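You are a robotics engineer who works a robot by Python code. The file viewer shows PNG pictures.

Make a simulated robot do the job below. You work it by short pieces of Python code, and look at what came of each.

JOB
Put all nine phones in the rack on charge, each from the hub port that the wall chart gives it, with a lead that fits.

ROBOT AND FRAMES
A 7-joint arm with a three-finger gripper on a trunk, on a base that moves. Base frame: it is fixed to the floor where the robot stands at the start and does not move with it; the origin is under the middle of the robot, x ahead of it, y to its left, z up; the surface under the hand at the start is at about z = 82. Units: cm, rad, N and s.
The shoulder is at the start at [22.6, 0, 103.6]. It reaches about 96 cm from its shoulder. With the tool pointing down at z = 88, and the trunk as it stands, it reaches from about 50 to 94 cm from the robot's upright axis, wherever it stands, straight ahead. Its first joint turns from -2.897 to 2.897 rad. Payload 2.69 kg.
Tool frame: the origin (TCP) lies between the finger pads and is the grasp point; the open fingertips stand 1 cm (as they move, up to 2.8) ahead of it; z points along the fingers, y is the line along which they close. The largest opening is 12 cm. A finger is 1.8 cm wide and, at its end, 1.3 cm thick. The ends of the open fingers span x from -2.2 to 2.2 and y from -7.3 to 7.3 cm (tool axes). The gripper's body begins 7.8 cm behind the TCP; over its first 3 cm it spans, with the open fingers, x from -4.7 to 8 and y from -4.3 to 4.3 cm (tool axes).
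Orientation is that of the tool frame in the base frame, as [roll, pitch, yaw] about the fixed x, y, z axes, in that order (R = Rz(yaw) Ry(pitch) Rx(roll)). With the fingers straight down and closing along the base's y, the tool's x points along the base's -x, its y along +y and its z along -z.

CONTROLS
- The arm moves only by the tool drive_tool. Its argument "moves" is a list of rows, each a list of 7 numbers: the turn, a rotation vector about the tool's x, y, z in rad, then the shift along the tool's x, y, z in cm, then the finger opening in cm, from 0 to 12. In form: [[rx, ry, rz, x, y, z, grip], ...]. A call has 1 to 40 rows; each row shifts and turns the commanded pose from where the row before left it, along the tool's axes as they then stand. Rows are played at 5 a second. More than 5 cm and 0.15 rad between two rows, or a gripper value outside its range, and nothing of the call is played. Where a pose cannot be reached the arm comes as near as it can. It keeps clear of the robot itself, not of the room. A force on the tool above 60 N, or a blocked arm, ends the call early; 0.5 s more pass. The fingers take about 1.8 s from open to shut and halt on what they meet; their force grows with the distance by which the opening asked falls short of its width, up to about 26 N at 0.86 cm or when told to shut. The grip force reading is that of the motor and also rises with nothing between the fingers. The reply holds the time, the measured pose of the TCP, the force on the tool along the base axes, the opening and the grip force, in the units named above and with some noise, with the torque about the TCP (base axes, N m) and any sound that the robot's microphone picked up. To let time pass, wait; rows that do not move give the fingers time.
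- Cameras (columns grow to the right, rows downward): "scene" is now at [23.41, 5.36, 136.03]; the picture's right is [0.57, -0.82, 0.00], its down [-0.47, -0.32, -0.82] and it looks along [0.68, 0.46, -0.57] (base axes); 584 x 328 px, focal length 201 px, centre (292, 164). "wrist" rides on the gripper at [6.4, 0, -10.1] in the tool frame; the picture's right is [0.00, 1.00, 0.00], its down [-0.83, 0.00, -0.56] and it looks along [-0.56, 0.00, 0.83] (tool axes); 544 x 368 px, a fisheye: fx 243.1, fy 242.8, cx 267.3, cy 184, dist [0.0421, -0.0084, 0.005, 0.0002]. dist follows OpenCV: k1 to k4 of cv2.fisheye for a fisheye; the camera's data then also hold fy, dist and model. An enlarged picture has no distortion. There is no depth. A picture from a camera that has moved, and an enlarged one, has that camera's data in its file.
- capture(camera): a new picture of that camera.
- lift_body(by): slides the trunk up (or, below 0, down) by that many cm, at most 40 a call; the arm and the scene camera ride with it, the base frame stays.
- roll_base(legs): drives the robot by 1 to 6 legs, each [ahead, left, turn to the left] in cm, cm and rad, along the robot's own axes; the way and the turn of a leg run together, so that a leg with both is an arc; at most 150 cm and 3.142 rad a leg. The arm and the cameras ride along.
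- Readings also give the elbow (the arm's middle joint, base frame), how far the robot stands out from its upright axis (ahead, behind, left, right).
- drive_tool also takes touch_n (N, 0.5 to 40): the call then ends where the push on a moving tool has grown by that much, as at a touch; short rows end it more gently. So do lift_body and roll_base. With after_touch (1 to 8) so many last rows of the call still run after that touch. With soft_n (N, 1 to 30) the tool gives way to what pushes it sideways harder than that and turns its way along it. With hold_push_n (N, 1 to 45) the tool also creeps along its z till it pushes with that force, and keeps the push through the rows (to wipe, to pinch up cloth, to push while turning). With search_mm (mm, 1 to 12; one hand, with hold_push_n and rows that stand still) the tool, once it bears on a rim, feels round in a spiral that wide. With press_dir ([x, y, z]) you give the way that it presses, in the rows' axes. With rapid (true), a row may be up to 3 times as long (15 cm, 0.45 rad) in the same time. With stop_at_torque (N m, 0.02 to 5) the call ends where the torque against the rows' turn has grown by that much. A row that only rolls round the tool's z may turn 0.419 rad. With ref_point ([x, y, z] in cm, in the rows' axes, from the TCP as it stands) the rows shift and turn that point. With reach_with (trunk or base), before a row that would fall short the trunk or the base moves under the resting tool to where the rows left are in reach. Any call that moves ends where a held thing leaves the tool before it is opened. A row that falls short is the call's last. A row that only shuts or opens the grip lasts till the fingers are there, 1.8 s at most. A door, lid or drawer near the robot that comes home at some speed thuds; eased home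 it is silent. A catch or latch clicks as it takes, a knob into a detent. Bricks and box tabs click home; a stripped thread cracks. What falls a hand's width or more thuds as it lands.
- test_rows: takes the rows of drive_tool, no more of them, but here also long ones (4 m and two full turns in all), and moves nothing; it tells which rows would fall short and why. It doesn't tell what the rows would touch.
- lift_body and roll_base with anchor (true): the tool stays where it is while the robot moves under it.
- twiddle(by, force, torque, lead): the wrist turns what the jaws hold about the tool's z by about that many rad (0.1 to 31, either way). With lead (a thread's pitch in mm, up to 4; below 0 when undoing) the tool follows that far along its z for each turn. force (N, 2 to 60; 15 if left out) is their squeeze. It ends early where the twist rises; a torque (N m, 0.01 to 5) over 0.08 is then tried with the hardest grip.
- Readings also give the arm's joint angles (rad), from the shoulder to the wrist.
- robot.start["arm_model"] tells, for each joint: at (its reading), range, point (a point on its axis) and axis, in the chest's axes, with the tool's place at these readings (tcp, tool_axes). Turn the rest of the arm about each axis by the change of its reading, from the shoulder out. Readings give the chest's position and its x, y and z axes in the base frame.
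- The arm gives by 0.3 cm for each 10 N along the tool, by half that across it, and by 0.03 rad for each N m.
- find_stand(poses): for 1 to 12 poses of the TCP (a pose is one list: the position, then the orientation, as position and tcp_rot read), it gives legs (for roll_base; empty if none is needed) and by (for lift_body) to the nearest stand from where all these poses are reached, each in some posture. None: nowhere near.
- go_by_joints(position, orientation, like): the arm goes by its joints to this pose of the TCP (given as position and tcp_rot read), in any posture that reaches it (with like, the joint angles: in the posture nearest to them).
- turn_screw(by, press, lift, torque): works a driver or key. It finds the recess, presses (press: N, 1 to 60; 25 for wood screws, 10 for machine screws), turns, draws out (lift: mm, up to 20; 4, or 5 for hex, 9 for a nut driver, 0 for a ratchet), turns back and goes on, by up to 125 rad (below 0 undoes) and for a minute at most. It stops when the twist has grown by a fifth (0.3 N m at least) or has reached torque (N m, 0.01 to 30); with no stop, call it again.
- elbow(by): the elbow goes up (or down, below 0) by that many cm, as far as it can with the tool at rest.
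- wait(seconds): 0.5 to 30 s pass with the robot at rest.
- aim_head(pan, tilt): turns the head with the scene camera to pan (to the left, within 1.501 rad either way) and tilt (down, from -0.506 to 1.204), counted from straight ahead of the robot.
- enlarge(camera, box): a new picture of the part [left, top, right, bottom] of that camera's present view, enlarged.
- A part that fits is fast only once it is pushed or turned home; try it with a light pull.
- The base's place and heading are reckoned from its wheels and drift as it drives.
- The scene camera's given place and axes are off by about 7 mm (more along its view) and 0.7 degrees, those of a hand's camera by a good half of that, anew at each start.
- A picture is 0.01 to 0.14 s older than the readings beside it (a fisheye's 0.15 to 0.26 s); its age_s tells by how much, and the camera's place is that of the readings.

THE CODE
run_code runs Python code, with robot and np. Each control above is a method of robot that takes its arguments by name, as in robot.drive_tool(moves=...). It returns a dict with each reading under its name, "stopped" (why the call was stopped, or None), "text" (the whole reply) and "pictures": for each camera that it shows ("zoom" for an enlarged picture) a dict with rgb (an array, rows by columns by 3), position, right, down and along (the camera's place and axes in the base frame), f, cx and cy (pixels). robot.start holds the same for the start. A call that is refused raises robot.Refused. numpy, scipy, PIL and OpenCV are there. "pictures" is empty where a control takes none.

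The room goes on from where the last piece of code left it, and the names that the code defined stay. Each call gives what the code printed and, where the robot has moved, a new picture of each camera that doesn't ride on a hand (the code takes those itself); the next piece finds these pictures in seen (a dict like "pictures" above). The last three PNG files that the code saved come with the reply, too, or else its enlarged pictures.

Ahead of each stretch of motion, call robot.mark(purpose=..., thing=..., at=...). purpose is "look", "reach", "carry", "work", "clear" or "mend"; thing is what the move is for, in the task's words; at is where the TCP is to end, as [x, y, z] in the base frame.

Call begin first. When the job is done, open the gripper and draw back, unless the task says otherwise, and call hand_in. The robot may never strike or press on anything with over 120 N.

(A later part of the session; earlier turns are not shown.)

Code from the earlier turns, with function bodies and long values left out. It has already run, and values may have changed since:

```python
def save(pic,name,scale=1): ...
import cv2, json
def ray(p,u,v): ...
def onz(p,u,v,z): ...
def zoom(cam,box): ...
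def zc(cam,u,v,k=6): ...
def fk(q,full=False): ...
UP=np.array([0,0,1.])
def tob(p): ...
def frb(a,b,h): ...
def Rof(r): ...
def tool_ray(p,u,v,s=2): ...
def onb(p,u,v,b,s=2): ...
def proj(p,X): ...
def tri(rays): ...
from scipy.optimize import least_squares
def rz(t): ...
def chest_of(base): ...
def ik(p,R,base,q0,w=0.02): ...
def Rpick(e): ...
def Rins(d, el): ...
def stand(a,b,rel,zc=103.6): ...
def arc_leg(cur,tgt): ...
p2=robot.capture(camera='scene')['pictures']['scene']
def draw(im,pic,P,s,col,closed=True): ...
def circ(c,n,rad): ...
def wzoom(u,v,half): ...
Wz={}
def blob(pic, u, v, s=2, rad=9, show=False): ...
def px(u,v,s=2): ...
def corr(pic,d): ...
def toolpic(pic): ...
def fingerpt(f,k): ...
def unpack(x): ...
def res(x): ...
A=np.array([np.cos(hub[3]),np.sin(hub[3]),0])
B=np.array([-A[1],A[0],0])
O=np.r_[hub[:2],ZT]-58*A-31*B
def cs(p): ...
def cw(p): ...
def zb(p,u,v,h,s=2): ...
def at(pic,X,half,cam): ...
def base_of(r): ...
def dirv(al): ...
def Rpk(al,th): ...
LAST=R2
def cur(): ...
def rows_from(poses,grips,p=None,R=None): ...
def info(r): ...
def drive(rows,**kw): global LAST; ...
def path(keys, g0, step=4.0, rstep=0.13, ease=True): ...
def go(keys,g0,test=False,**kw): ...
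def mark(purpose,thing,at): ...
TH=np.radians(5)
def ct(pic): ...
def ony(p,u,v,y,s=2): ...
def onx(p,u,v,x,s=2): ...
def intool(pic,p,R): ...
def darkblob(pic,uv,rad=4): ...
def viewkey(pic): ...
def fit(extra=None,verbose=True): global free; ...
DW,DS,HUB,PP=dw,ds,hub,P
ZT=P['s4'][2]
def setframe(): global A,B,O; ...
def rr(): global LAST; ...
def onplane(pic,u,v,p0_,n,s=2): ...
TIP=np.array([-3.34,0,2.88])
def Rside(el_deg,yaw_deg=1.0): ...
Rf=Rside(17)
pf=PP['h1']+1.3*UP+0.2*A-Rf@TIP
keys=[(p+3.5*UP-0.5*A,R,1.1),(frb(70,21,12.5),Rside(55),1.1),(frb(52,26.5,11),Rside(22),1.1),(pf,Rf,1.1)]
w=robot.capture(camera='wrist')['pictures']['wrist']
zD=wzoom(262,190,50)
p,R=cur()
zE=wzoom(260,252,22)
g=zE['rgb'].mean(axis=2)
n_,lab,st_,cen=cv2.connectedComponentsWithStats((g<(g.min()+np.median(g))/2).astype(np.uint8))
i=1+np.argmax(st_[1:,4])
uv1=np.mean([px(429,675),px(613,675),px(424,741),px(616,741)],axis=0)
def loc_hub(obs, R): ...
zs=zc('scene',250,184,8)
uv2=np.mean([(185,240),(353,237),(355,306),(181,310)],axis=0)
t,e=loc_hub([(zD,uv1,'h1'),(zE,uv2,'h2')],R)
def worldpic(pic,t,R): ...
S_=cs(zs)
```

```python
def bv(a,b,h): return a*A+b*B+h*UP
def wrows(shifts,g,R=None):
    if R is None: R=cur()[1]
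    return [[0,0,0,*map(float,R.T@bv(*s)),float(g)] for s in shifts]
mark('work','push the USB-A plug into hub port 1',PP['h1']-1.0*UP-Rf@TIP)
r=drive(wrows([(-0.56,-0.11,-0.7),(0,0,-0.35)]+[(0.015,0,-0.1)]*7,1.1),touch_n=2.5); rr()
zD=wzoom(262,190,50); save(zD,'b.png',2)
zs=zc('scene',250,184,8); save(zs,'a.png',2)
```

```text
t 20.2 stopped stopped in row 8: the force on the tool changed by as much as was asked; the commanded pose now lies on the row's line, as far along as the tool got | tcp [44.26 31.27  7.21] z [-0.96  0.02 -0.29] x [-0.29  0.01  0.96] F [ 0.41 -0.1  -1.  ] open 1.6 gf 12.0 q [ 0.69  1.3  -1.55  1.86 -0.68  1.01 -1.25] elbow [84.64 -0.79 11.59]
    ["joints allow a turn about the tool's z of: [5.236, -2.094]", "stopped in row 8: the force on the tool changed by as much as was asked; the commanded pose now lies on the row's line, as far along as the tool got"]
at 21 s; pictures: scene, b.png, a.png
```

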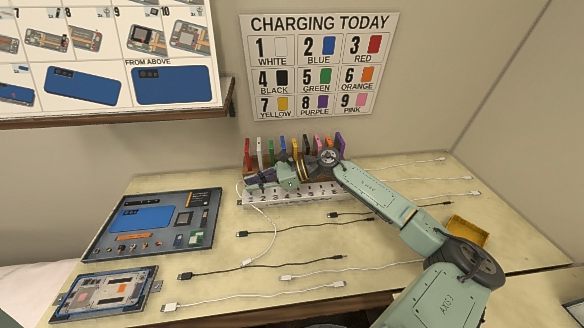

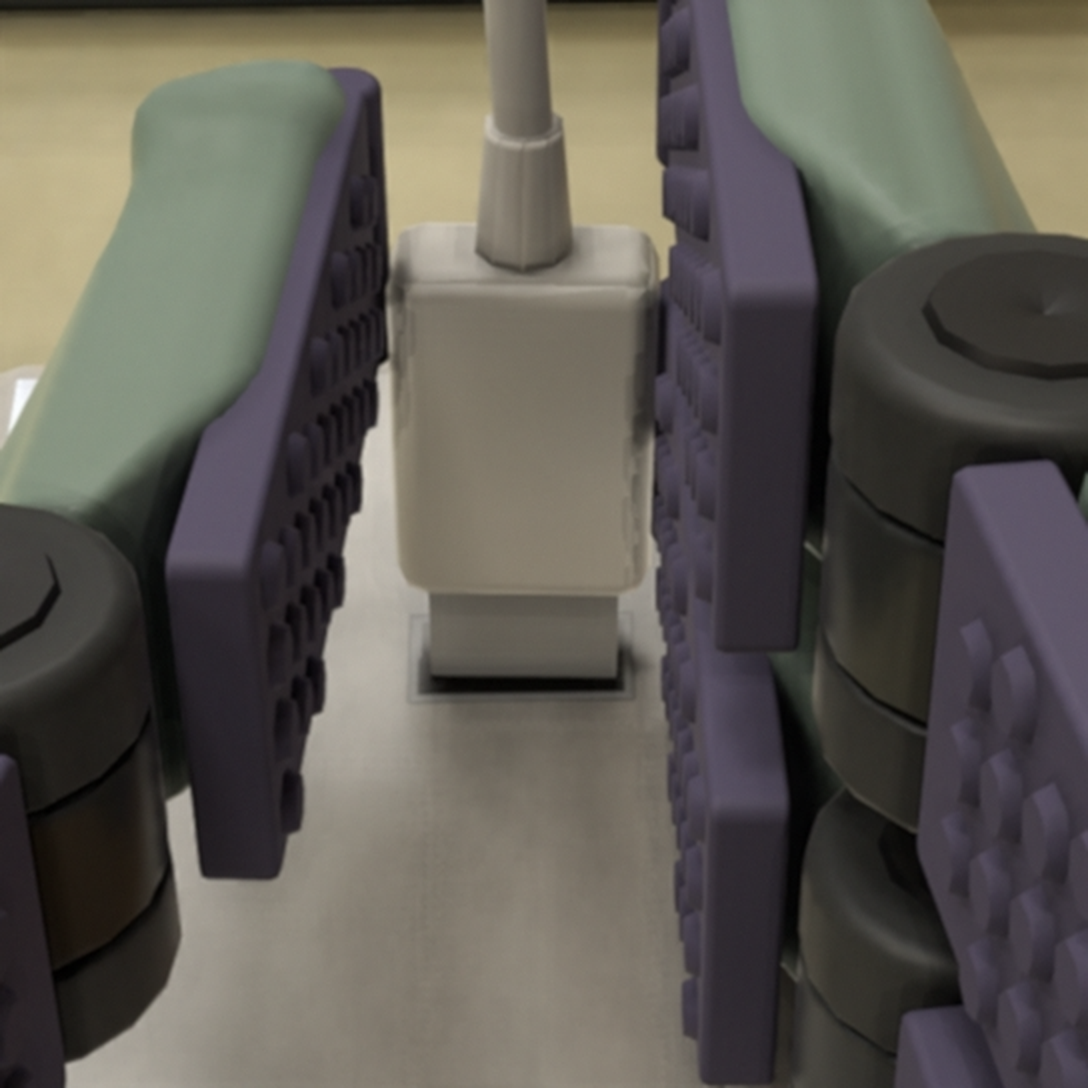

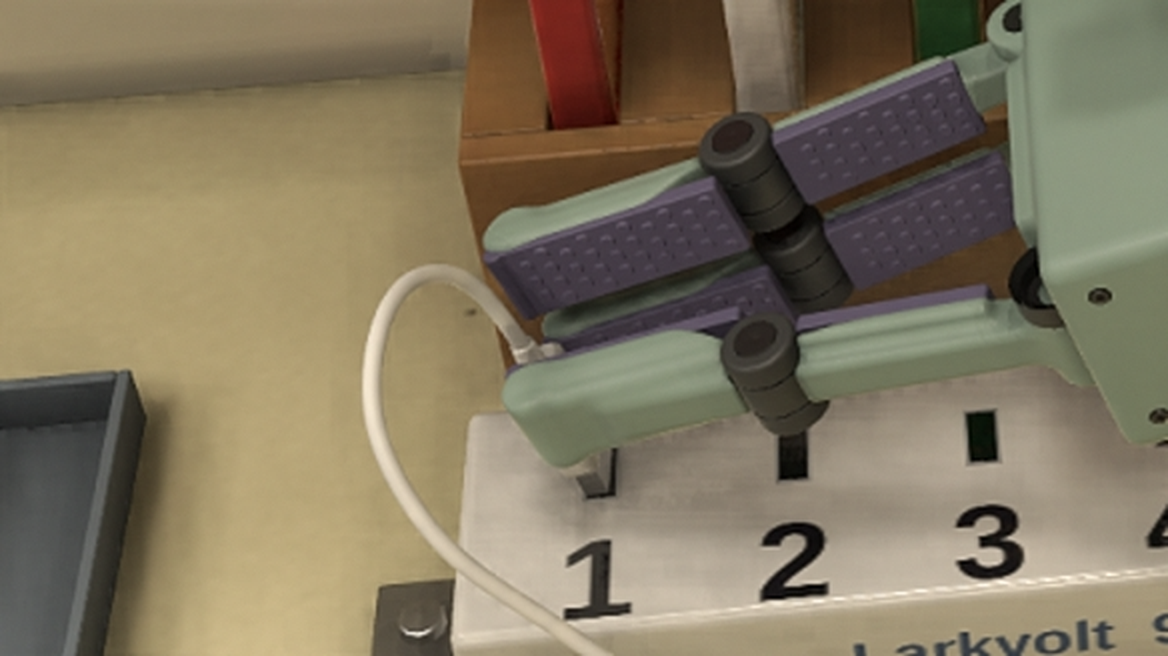

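```python
r=drive(wrows([(0.12,0,-0.1),(0.15,0,-0.08),(0.15,0,-0.03),(0.15,0,-0.03),(0.1,0,-0.03),(0,0,0),(0,0,0)],1.1)); rr()
zD=wzoom(262,190,50); save(zD,'b.png',2)
zs=zc('scene',250,184,8); save(zs,'a.png',2)
```

```text
t 22.2 stopped None | tcp [45.05 31.08  7.23] z [-0.96  0.02 -0.28] x [-0.28  0.01  0.96] F [-1.85  0.75  4.2 ] open 1.6 gf 12.4 q [ 0.7   1.29 -1.55  1.86 -0.67  1.02 -1.26] elbow [84.46 -1.3  11.31]
    ['mean force: [-1.14, 1.64, 3.75]', "joints allow a turn about the tool's z of: [5.236, -2.094]"]
at 23 s; pictures: scene, b.png, a.png
```

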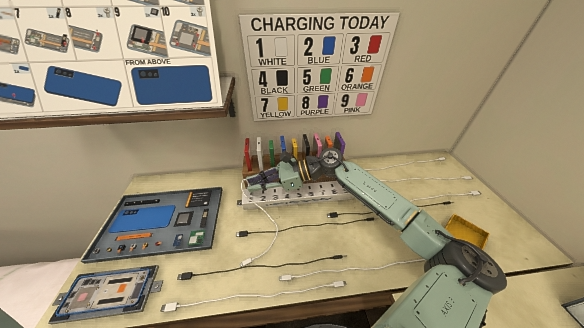

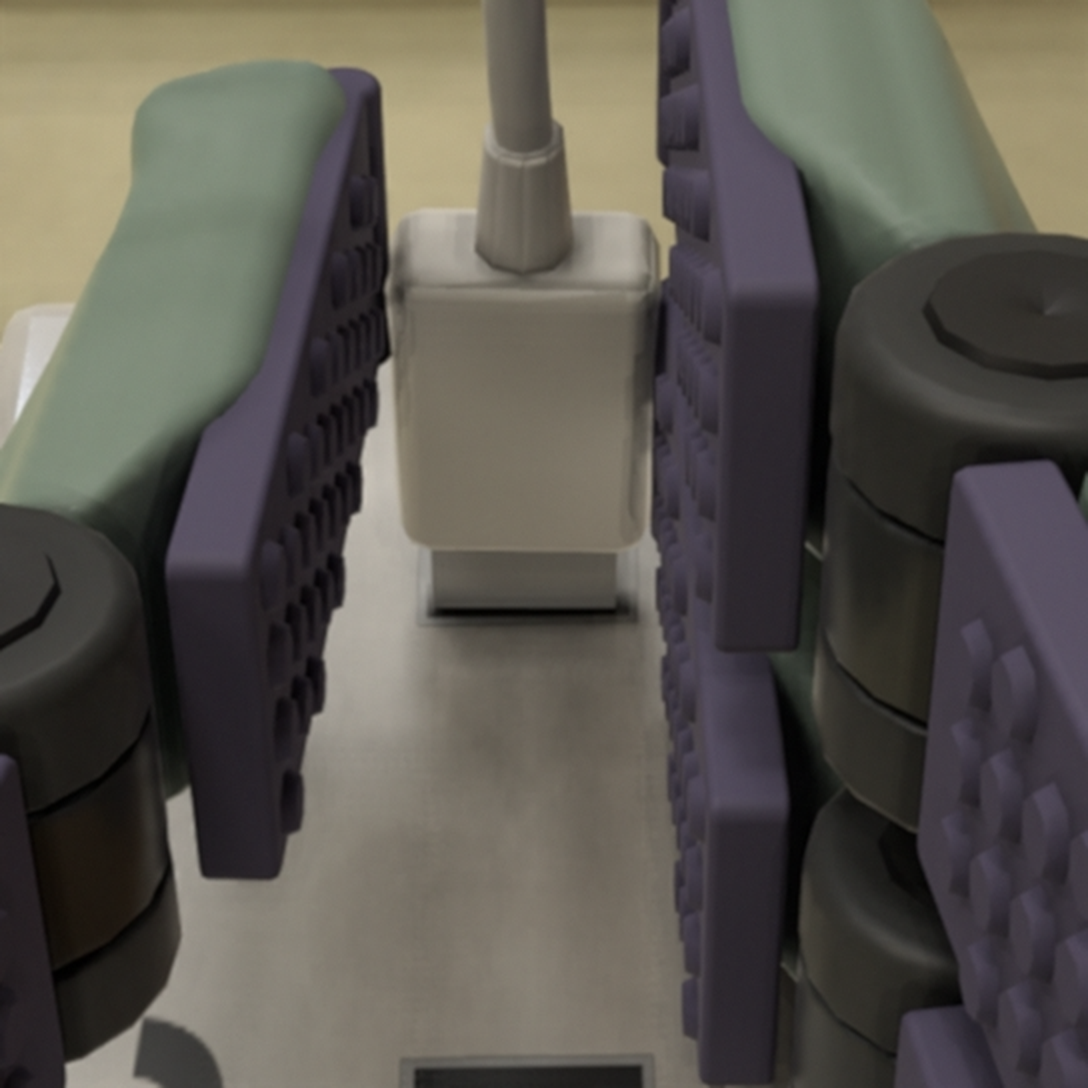

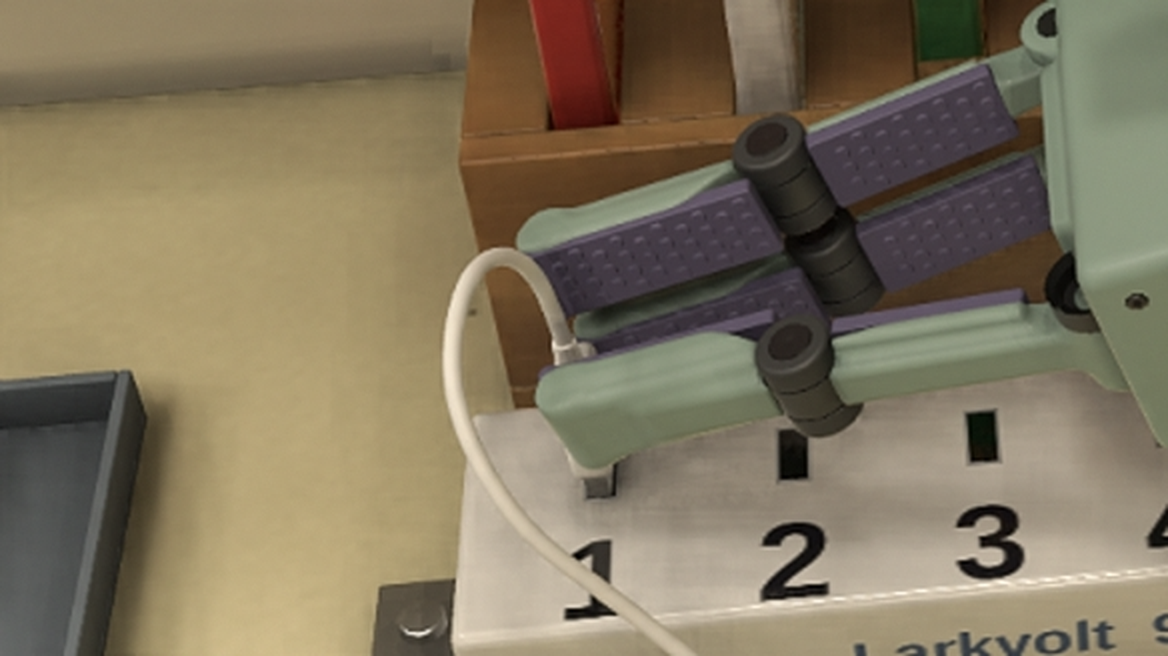

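```python
r=drive(wrows([(0,0.06,-0.1)]+[(0,0,-0.14)]*9,1.1),touch_n=9); rr(); info(LAST)
zD=wzoom(262,190,50); save(zD,'b.png',2)
zs=zc('scene',250,184,8); save(zs,'a.png',2)
```

```text
t 24.9 stopped stopped in row 8: the force on the tool changed by as much as was asked; the commanded pose now lies on the row's line, as far along as the tool got | tcp [45.03 31.23  6.51] z [-0.96  0.02 -0.28] x [-0.28  0.01  0.96] F [-0.15 -2.66 -3.7 ] open 1.65 gf 12.1 q [ 0.7   1.28 -1.56  1.84 -0.67  1.03 -1.27] elbow [84.53 -1.23 11.02]
    ["joints allow a turn about the tool's z of: [5.236, -2.094]", "stopped in row 8: the force on the tool changed by as much as was asked; the commanded pose now lies on the row's line, as far along as the tool got"]
t 25.4 stopped None | tcp [44.99 31.22  6.55] z [-0.96  0.01 -0.3 ] x [-0.3   0.01  0.96] F [ 0.67 -3.45 -3.7 ] open 1.65 gf 12.5 q [ 0.7   1.29 -1.55  1.84 -0.68  1.03 -1.27] elbow [84.48 -0.49 11.16]
    ['mean force: [-1.77, -2.63, -3.79]']
at 25 s; pictures: scene, b.png, a.png
```

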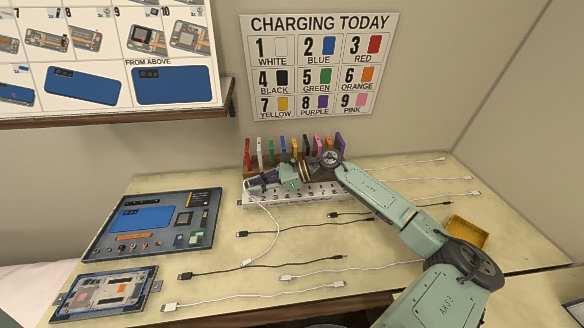

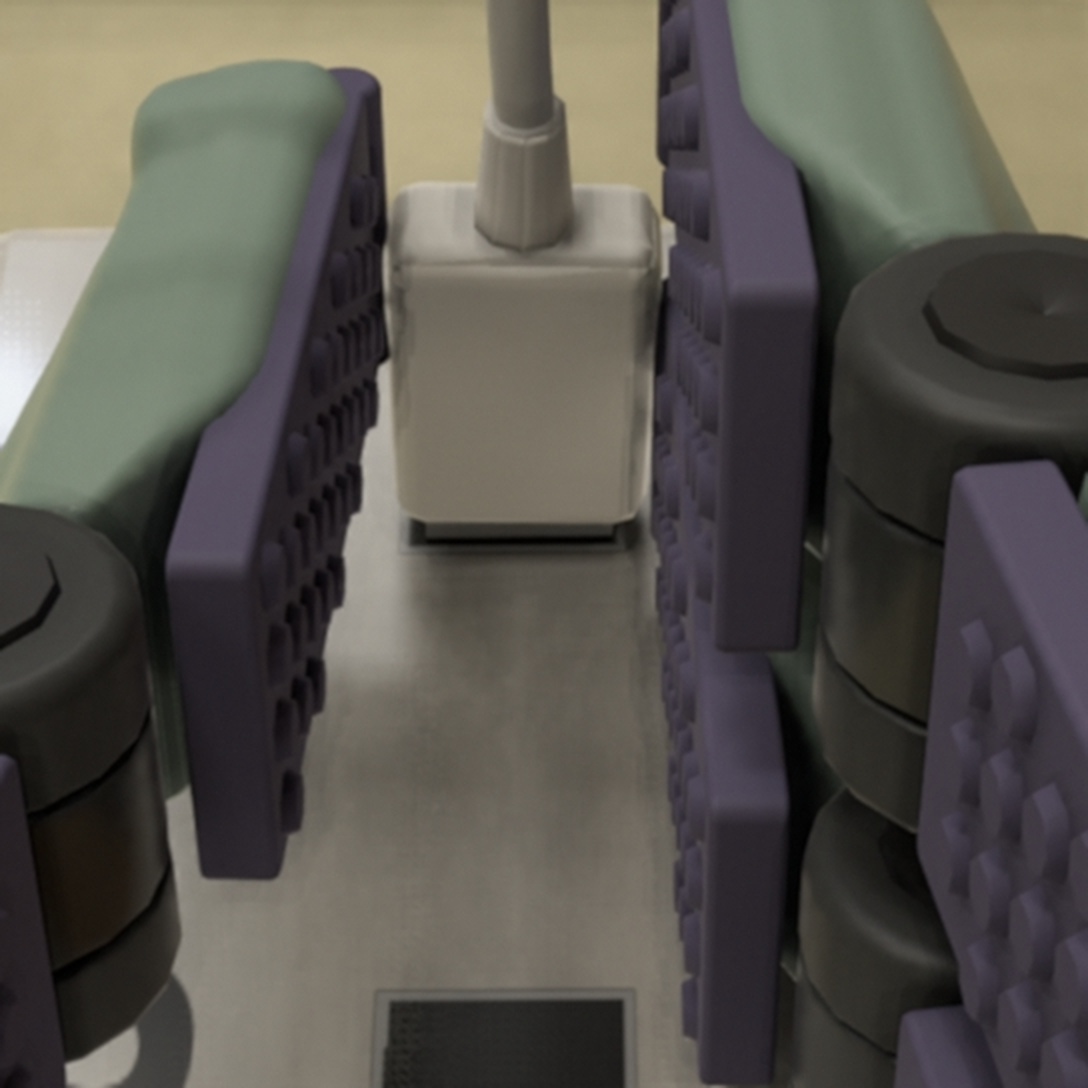

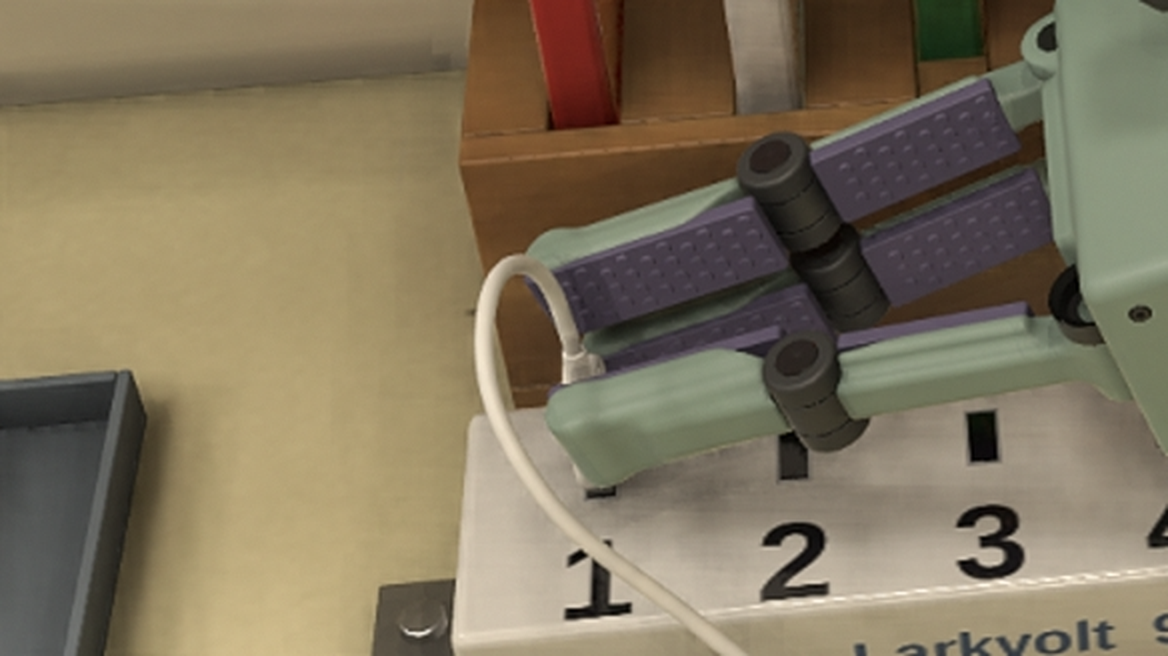

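```python
p,R=cur()
zE=wzoom(260,240,30); save(zE,'a.png',2)
zF=wzoom(260,190,18); save(zF,'b.png',2)
```

```text
at 25 s; pictures: a.png, b.png
```

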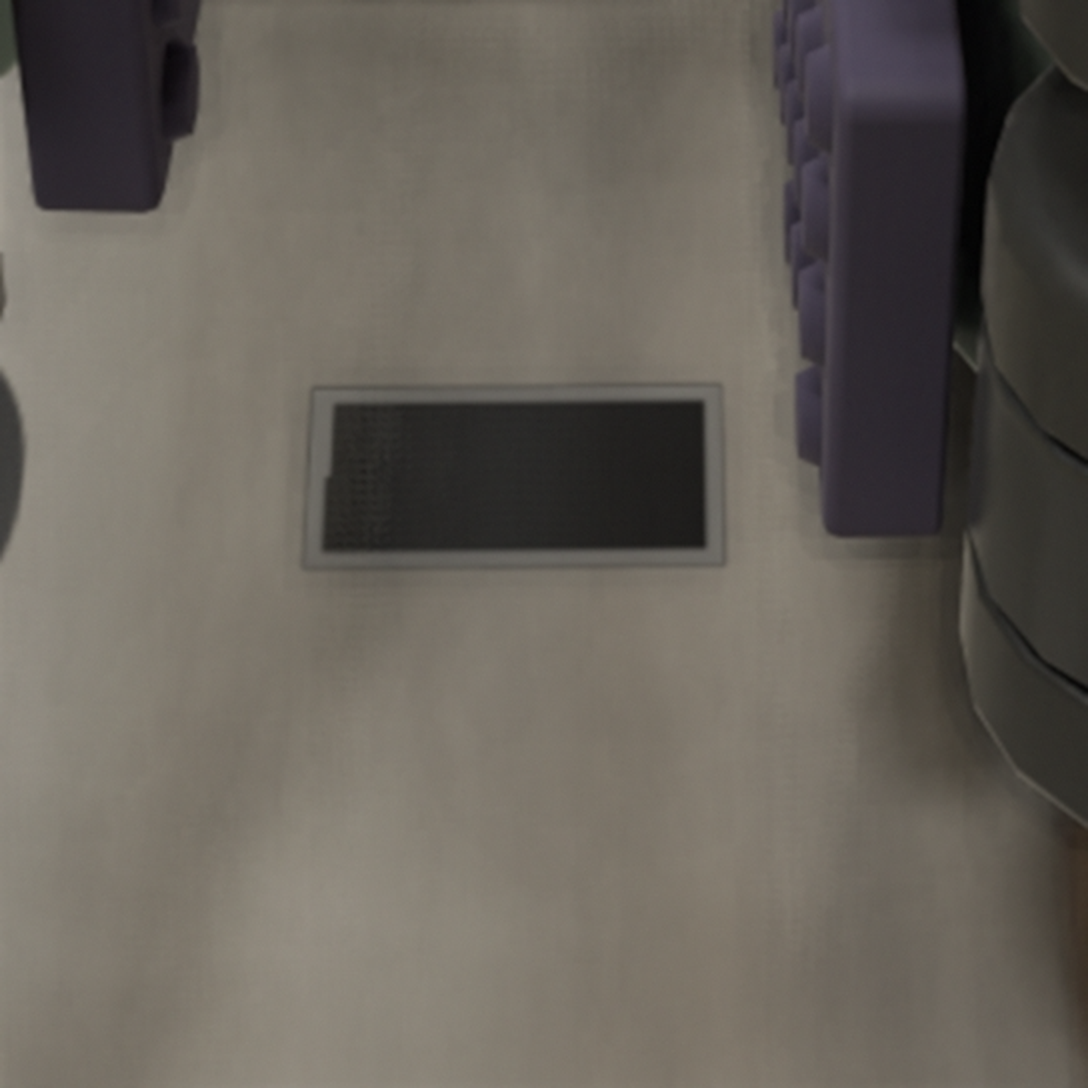

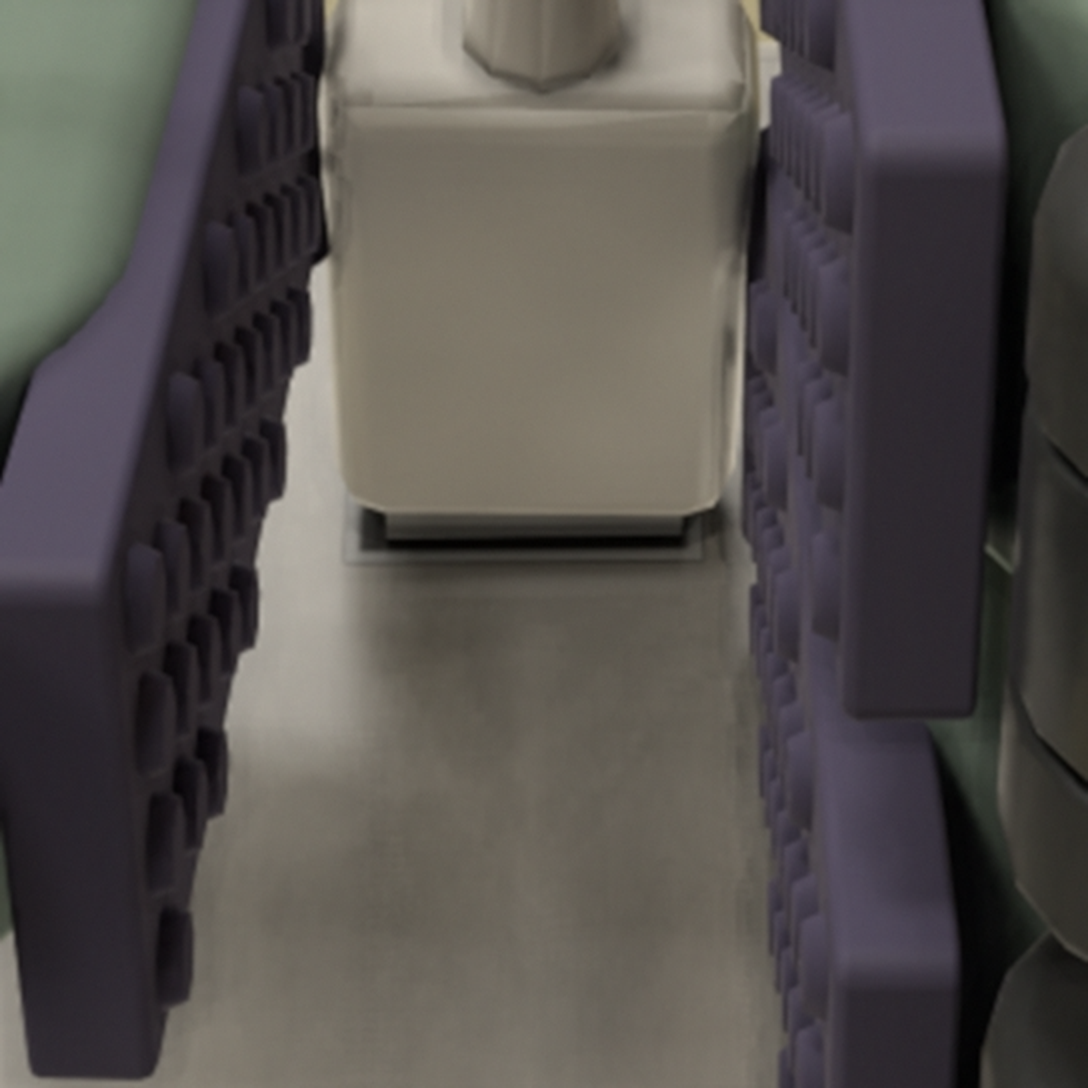

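```python
PP['h1n']=PP['h1']+0.28*A
t,e=loc_hub([(zF,px(524,549),'h1n'),(zE,np.mean([px(334,405),px(704,402),px(706,548),px(323,550)],axis=0),'h2')],R); print('tool by hub',tob(t),'reading',tob(p),e)
def ona(pic,u,v,a,s=2):
    o,d=ray(pic,*px(u,v,s)); return tob(o+d*((a-(o-O)@A)/(d@A)))
Wq=worldpic(zF,t,R)
print('metal line',zb(Wq,387,539,3.41),zb(Wq,685,537,3.41))
print('body front',ona(Wq,540,513,43.27),'rear',ona(Wq,540,105,43.27))
Wq=worldpic(zD,t,R); print('rear far edge',ona(Wq,525,184,42.53),'relief top',ona(Wq,525,118,42.9))
print('finger corner',tob(t+R@[-2.17,0.8,2.65]),'body corner',tob(t+R@[-4.7,0,-7.8]))
```

```text
tool by hub [45.38 31.09  6.78] reading [44.99 31.22  6.55] [-0.03 -0.    0.02  0.  ]
metal line [43.12 30.44  3.41] [43.13 31.65  3.41]
body front [43.27 31.07  3.76] rear [43.27 31.14  6.1 ]
rear far edge [42.53 31.14  5.99] relief top [42.9  31.16  6.85]
finger corner [43.5  31.9   3.92] body corner [54.22 30.95  4.6 ]
at 25 s; pictures: none, as the robot has not moved
```

```python
r=drive(wrows([(0,-0.06,-0.08),(0,0,0)]+[(0,0,-0.12)]*7+[(0,0,0)]*2,0.6),touch_n=22); rr(); info(LAST)
zD=wzoom(262,190,50); save(zD,'b.png',2)
zs=zc('scene',250,184,8); save(zs,'a.png',2)
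```

```text
t 27.7 stopped None | tcp [45.   31.15  6.26] z [-0.96  0.02 -0.28] x [-0.28  0.01  0.96] F [ 3.05 -0.03 10.2 ] open 1.65 gf 26.4 q [ 0.71  1.27 -1.56  1.85 -0.68  1.03 -1.28] elbow [84.43 -1.32 10.67]
    ['mean force: [1.91, -1.86, 10.6]', "joints allow a turn about the tool's z of: [5.411, -1.92]", 'heard: snap']
t 28.2 stopped None | tcp [45.   31.15  6.26] z [-0.96  0.02 -0.28] x [-0.28  0.01  0.96] F [ 2.88  0.45 10.6 ] open 1.65 gf 25.8 q [ 0.71  1.27 -1.56  1.85 -0.68  1.03 -1.28] elbow [84.43 -1.32 10.67]
    ['mean force: [1.53, -1.93, 10.83]']
at 28 s; pictures: scene, b.png, a.png
```

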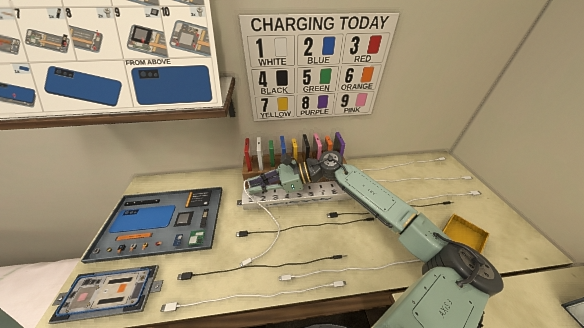

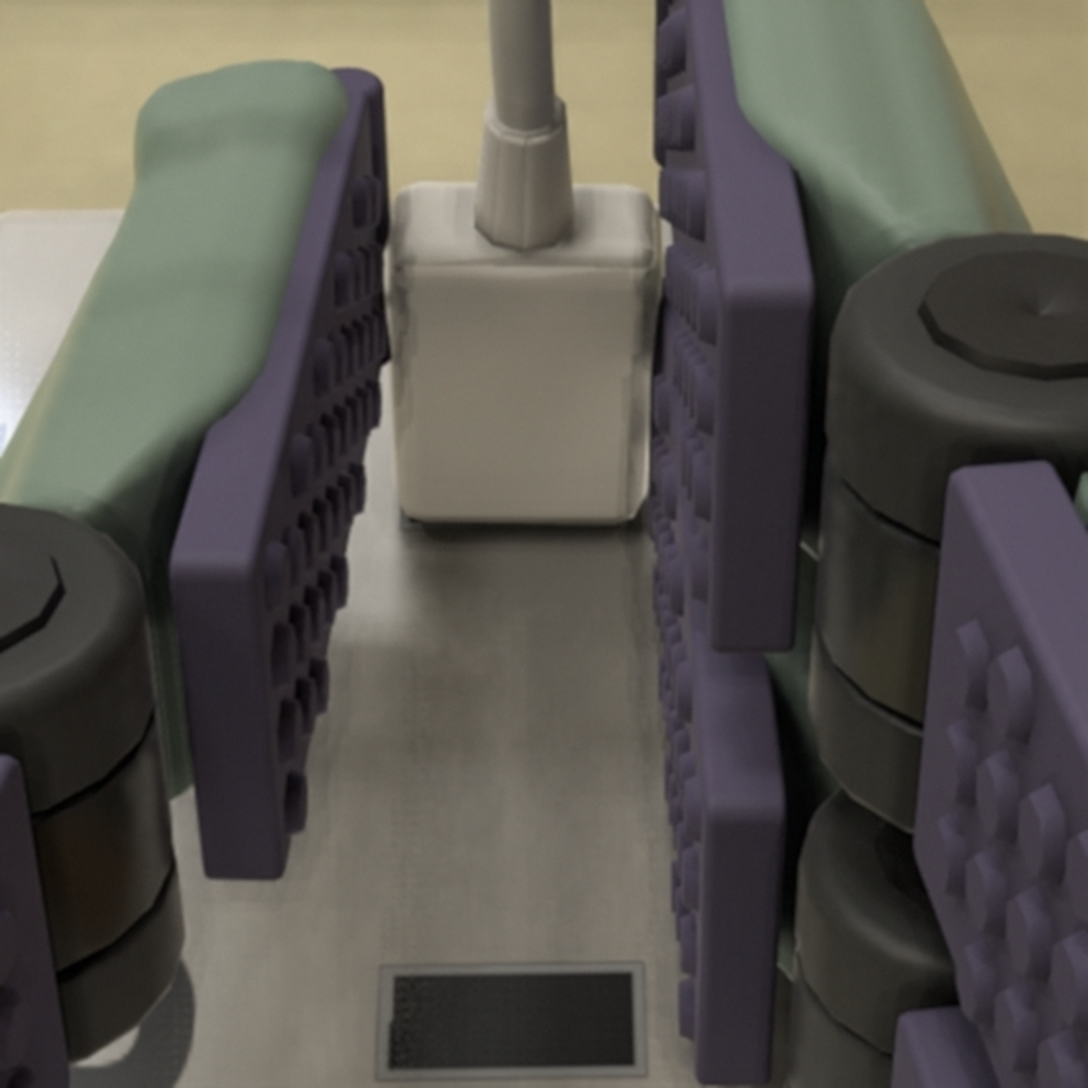

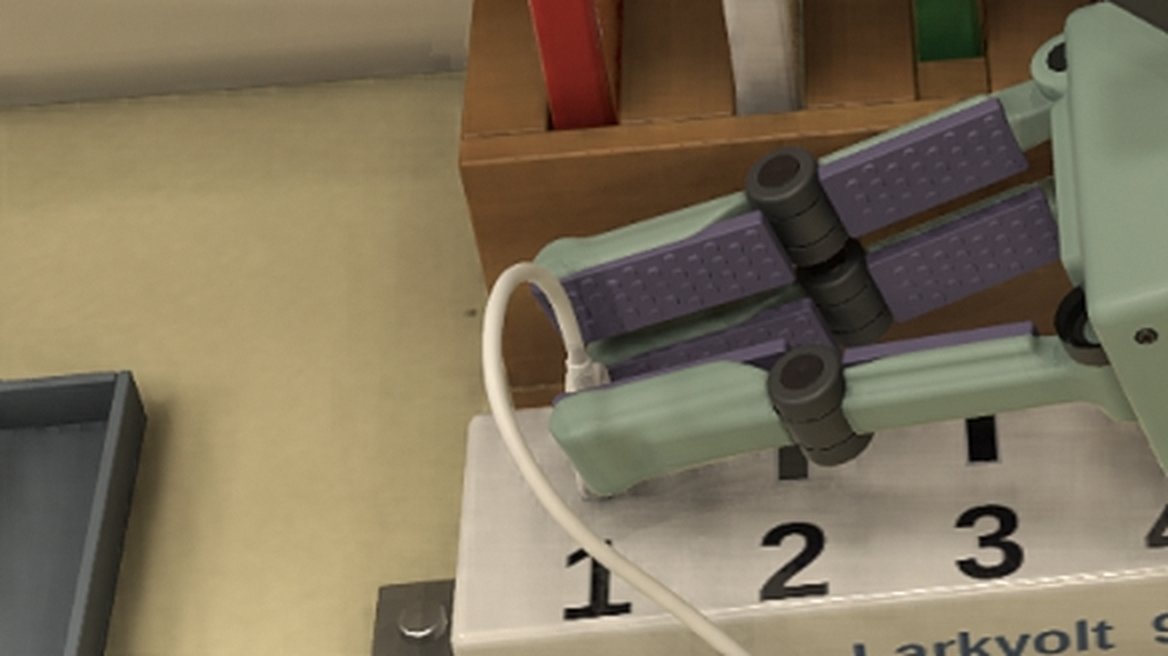

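```python
r=drive(wrows([(0,0,0.3),(0,0,0.3),(0,0,0),(0,0,0),(0,0,0)],0.6))
zD=wzoom(262,190,50); save(zD,'b.png',1)
zs=zoom('scene',[150,215,370,320]); save(zs,'a.png',2)
```

```text
t 29.3 stopped None | tcp [44.93 31.16  6.3 ] z [-0.96  0.02 -0.29] x [-0.29  0.01  0.96] F [ 1.84 -0.53 -3.  ] open 1.65 gf 25.6 q [ 0.7   1.28 -1.56  1.85 -0.69  1.02 -1.27] elbow [84.28 -1.02 11.28]
    ['mean force: [1.28, -2.01, -3.28]', "joints allow a turn about the tool's z of: [5.411, -2.094]"]
at 29 s; pictures: scene, b.png, a.png
```

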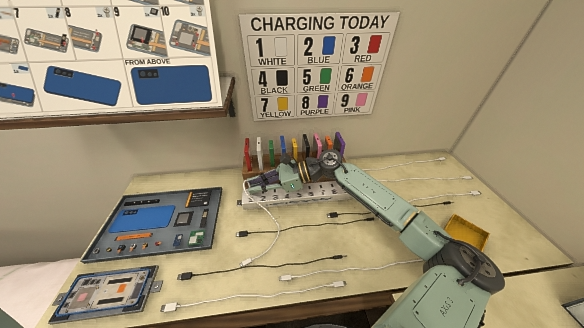

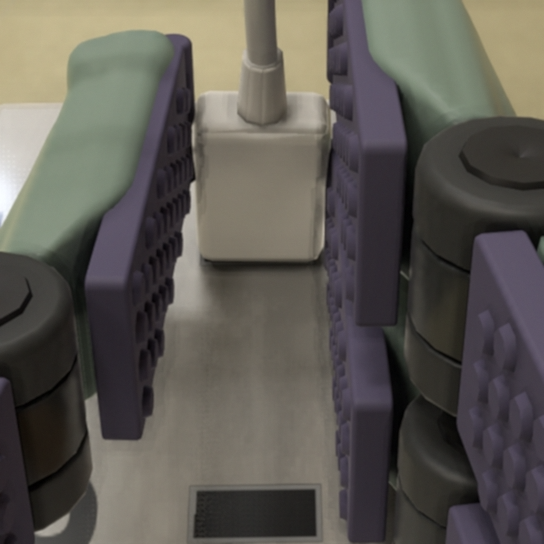

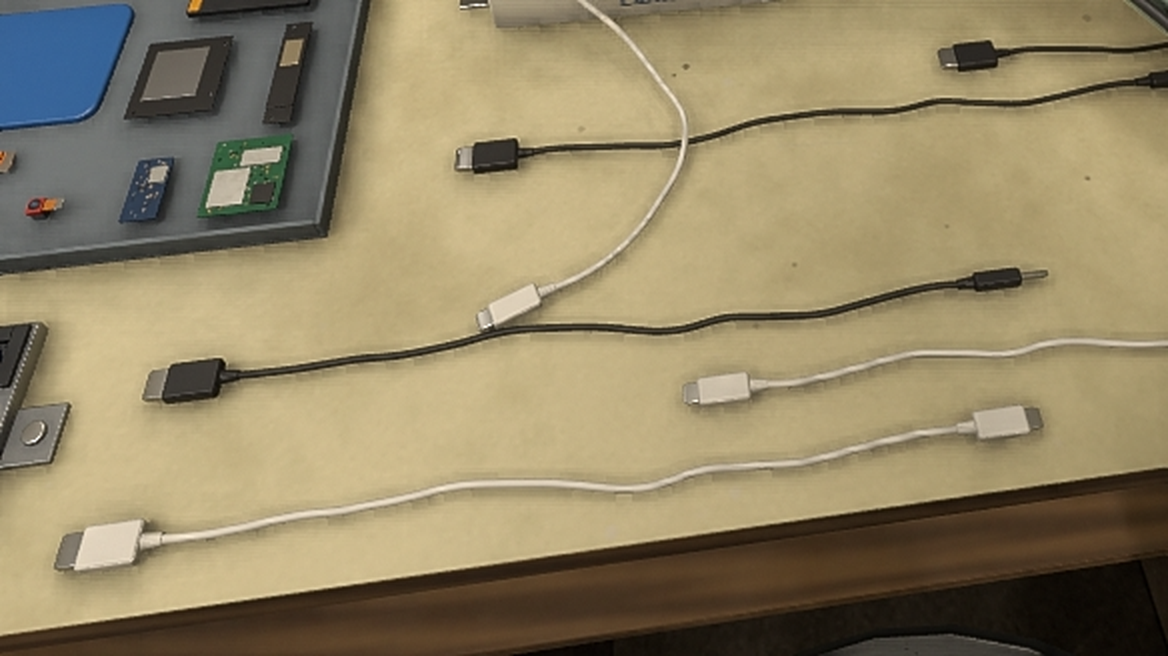

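```python
c2=cs(p2)
for n,(u,v) in dict(W1A=(340,615),W1C=(678,568),K1A=(372,552),K1B=(676,515),W2C=(572,556),W2A=(862,517),W3A=(816,443),K2A=(486,468),K2B=(741,438),K3A=(666,430),K3B=(893,406),W4C=(737,408),W5A=(731,361),W6A=(712,342)).items(): print(n,zb(c2,u,v,0.6),end='; ')
Wq=cw(Wz['A']); rear=(zb(Wq,778,680,.7)+zb(Wq,665,540,.7))/2; tip=(zb(Wq,416,728,.5)+zb(Wq,503,827,.5))/2; print(rear,tip)
def pregrasp(rear,al,th,hover=2.5):
    R=Rpk(al,th); F=frb(rear[0],rear[1],2.17*np.sin(th)+hover)-0.15*dirv(al)
    return F-2.72*R[:,2],R
def release(g=2.6,down=0.14):
    p,R=cur(); mark('clear','the plug just seated',p-3*R[:,2]+2*UP)
    return drive(wrows([(0,0,-down),(0,0,0)],g))
release()
p,R=cur(); al=np.arctan2(*(tip-rear)[1::-1]); pg,Rg=pregrasp(rear,al,TH)
mark('reach','USB-A plug of a white lead, for hub port 2',pg-2.5*UP)
keys=[(p+bv(3.0,0,1.8),R,2.6),(frb(56,26,12),Rside(28),2.5),(frb(80,9,11),Rside(75),2.4),(pg,Rg,2.4)]
r=go(keys,2.6); rr()
zG=wzoom(262,160,45); save(zG,'b.png',2)
```

```text
W1A [25.88  3.24  0.6 ]; W1C [63.59  3.2   0.6 ]; K1A [27.61  9.41  0.6 ]; K1B [65.16  9.2   0.6 ]; W2C [51.42  6.01  0.6 ]; W2A [88.71  6.02  0.6 ]; W3A [88.85 16.92  0.6 ]; K2A [40.55 18.85  0.6 ]; K2B [78.17 19.1   0.6 ]; K3A [67.41 21.86  0.6 ]; K3B [104.92  21.79   0.6 ]; W4C [79.83 24.5   0.6 ]; W5A [83.   34.63  0.6 ]; W6A [81.41 39.84  0.6 ]; [87.77  5.96  0.7 ] [90.94  5.98  0.5 ]
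t 29.9 stopped None | tcp [44.93 31.16  6.33] z [-0.96  0.02 -0.29] x [-0.29  0.01  0.96] F [ 0.   -0.58 -0.1 ] open 2.6 gf 0.0 q [ 0.7   1.28 -1.56  1.85 -0.69  1.02 -1.27] elbow [84.69 -0.77 11.11]
    ["joints allow a turn about the tool's z of: [5.411, -2.094]"]
16 rows; test: every row is in reach
t 33.6 stopped None | tcp [87.46  6.02  5.18] z [ 0.08  0.   -1.  ] x [-1.   -0.   -0.08] F [ 0.33  0.43 -0.5 ] open 2.37 gf 0.0 q [ 1.56  1.8  -1.48  2.18 -1.41  1.51 -1.49] elbow [ 84.64 -30.17  30.1 ]
    ["joints allow a turn about the tool's z of: [1.92, -1.396]"]
at 34 s; pictures: scene, b.png
```

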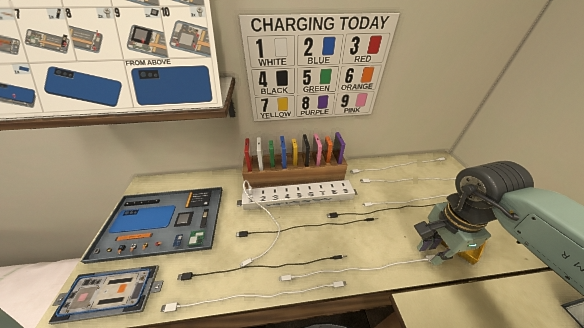

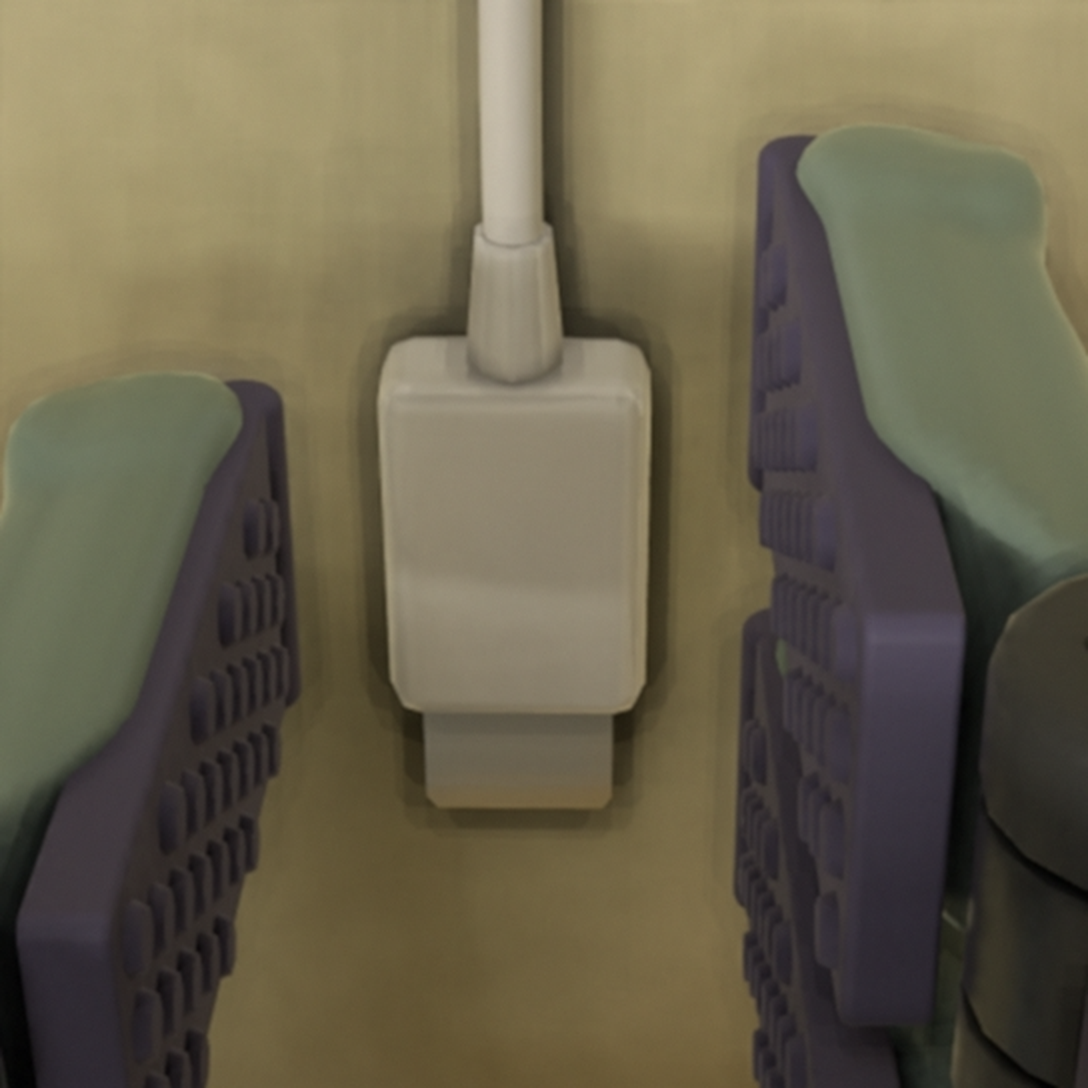

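```python
KIND={'A':dict(w=1.6,t=0.8,L=2.3,m=1.0,mt=0.45,mw=1.2),'C':dict(w=1.2,t=0.62,L=2.35,m=0.66,mt=0.26,mw=0.82),'K':dict(w=0.8,t=0.8,L=2.35,m=1.4,mt=0.35,mw=0.35)}
def plug_on_table(pic,kind,rL,rR,tip,h0=0.0):
    # rL,rR: side outline at the rear top edge; tip: middle of the tip's end
    k=KIND[kind]; p,R=cur(); Wq=worldpic(pic,p,R)
    a,b=[onz(Wq,*px(*c),ZT+h0+k['t']-0.1) for c in (rL,rR)]; t=onz(Wq,*px(*tip),ZT+h0+k['t']/2+0.1)
    m=(a+b)/2; e=t-m; e[2]=0; L=np.linalg.norm(e); e/=L; rear=m-0.08*e; rear[2]=ZT+h0
    al=np.arctan2(e@B,e@A); print('width %.2f length %.2f'%(np.linalg.norm(a-b),L+0.08),'rear',tob(rear),'azimuth %.1f'%np.degrees(al),'in tool',R.T@(rear-p))
    return rear,al
def grasp(rear,al,kind,th,back=0.15,pre=None,grip=None,side=0.0):
    k=KIND[kind]; p,R=cur(); Rg=Rpk(al,th); pre=pre or k['w']+0.7; grip=grip if grip is not None else k['w']-0.55
    F=rear+2.17*np.sin(th)*UP-back*dirv(al)+side*Rg[:,1]; pg=F-2.75*Rg[:,2]
    dz=(p-pg)[2]; poses=[(pg+max(1.2,dz*0.6)*UP,Rg),(pg+0.8*UP,Rg),(pg+0.4*UP,Rg)]+[(pg+(0.4-0.1*i)*UP,Rg) for i in range(1,9)]
    rows=rows_from(poses,[pre]*len(poses))+[[0,0,0,0,0,0.0,(pre+grip)/2],[0,0,0,0,0,0.05,grip],[0,0,0,0,0,0,grip],[0,0,0,0,0,0,grip]]
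    r=drive(rows,touch_n=2.0,after_touch=4); rr(); return r
rear,al=plug_on_table(zG,'A',(378,402),(651,402),(519,808))
r=grasp(rear,al,'A',TH,back=0.2)
zC=wzoom(262,180,50); save(zC,'a.png',2)
```

```text
width 1.55 length 3.17 rear [87.74  5.96  0.  ] azimuth -0.3 in tool [ 0.13 -0.08  5.18]
t 38.1 stopped None | tcp [87.14  5.75  2.95] z [ 0.09 -0.   -1.  ] x [-1.    0.   -0.09] F [1.23 0.28 1.4 ] open 1.58 gf 14.7 q [ 1.56  1.78 -1.53  2.21 -1.47  1.48 -1.46] elbow [ 84.82 -30.33  29.23]
    ['mean force: [1.19, -0.71, 2.2]', "joints allow a turn about the tool's z of: [3.142, -1.396]", 'a touch in row 10; it went on from row 12']
at 39 s; pictures: scene, a.png
```

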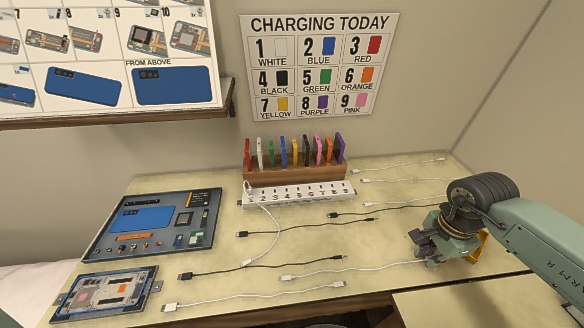

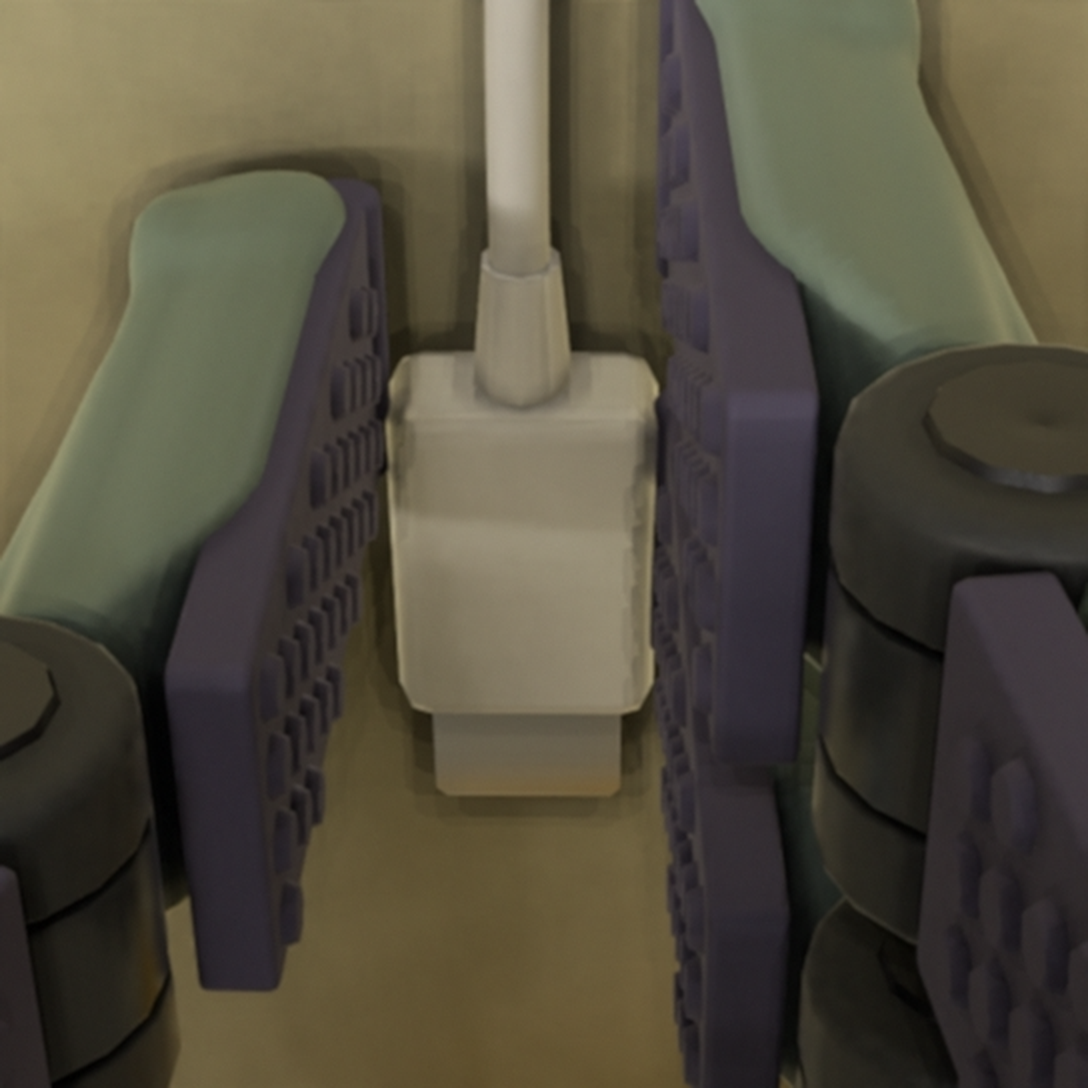

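```python
def tipA(pic,u,v): return onz(ct(pic),*px(u,v),2.76+0.0)+np.array([-0.01,0,0.12])
TIP=tipA(zC,528,796); print(TIP)
G=1.05
BIAS=bv(0.31,0.15,0.05)
p,R=cur(); Rf=Rside(17)
pf=PP['h2']+1.2*UP-Rf@TIP-BIAS
mark('carry','USB-A plug to hub port 2',pf-2.2*UP)
keys=[(p+3.5*UP+bv(-0.5,0.3,0),R,G),(frb(72,15,13),Rside(55),G),(frb(56,26.5,11),Rside(22),G),(pf,Rf,G)]
r=go(keys,G); rr()
zD=wzoom(262,212,55); save(zD,'b.png',2)
zs=zoom('scene',[150,160,400,320]); save(zs,'a.png',2)
```

```text
[-3.45 -0.01  2.88]
16 rows; test: every row is in reach
t 42.3 stopped None | tcp [48.11 30.8   8.86] z [-0.96  0.02 -0.29] x [-0.29  0.01  0.96] F [-0.6   0.22 -0.8 ] open 1.58 gf 13.7 q [ 0.74  1.32 -1.52  1.83 -0.63  1.09 -1.27] elbow [85.6  -2.38 12.5 ]
    ["joints allow a turn about the tool's z of: [5.236, -2.094]"]
at 43 s; pictures: scene, b.png, a.png
```

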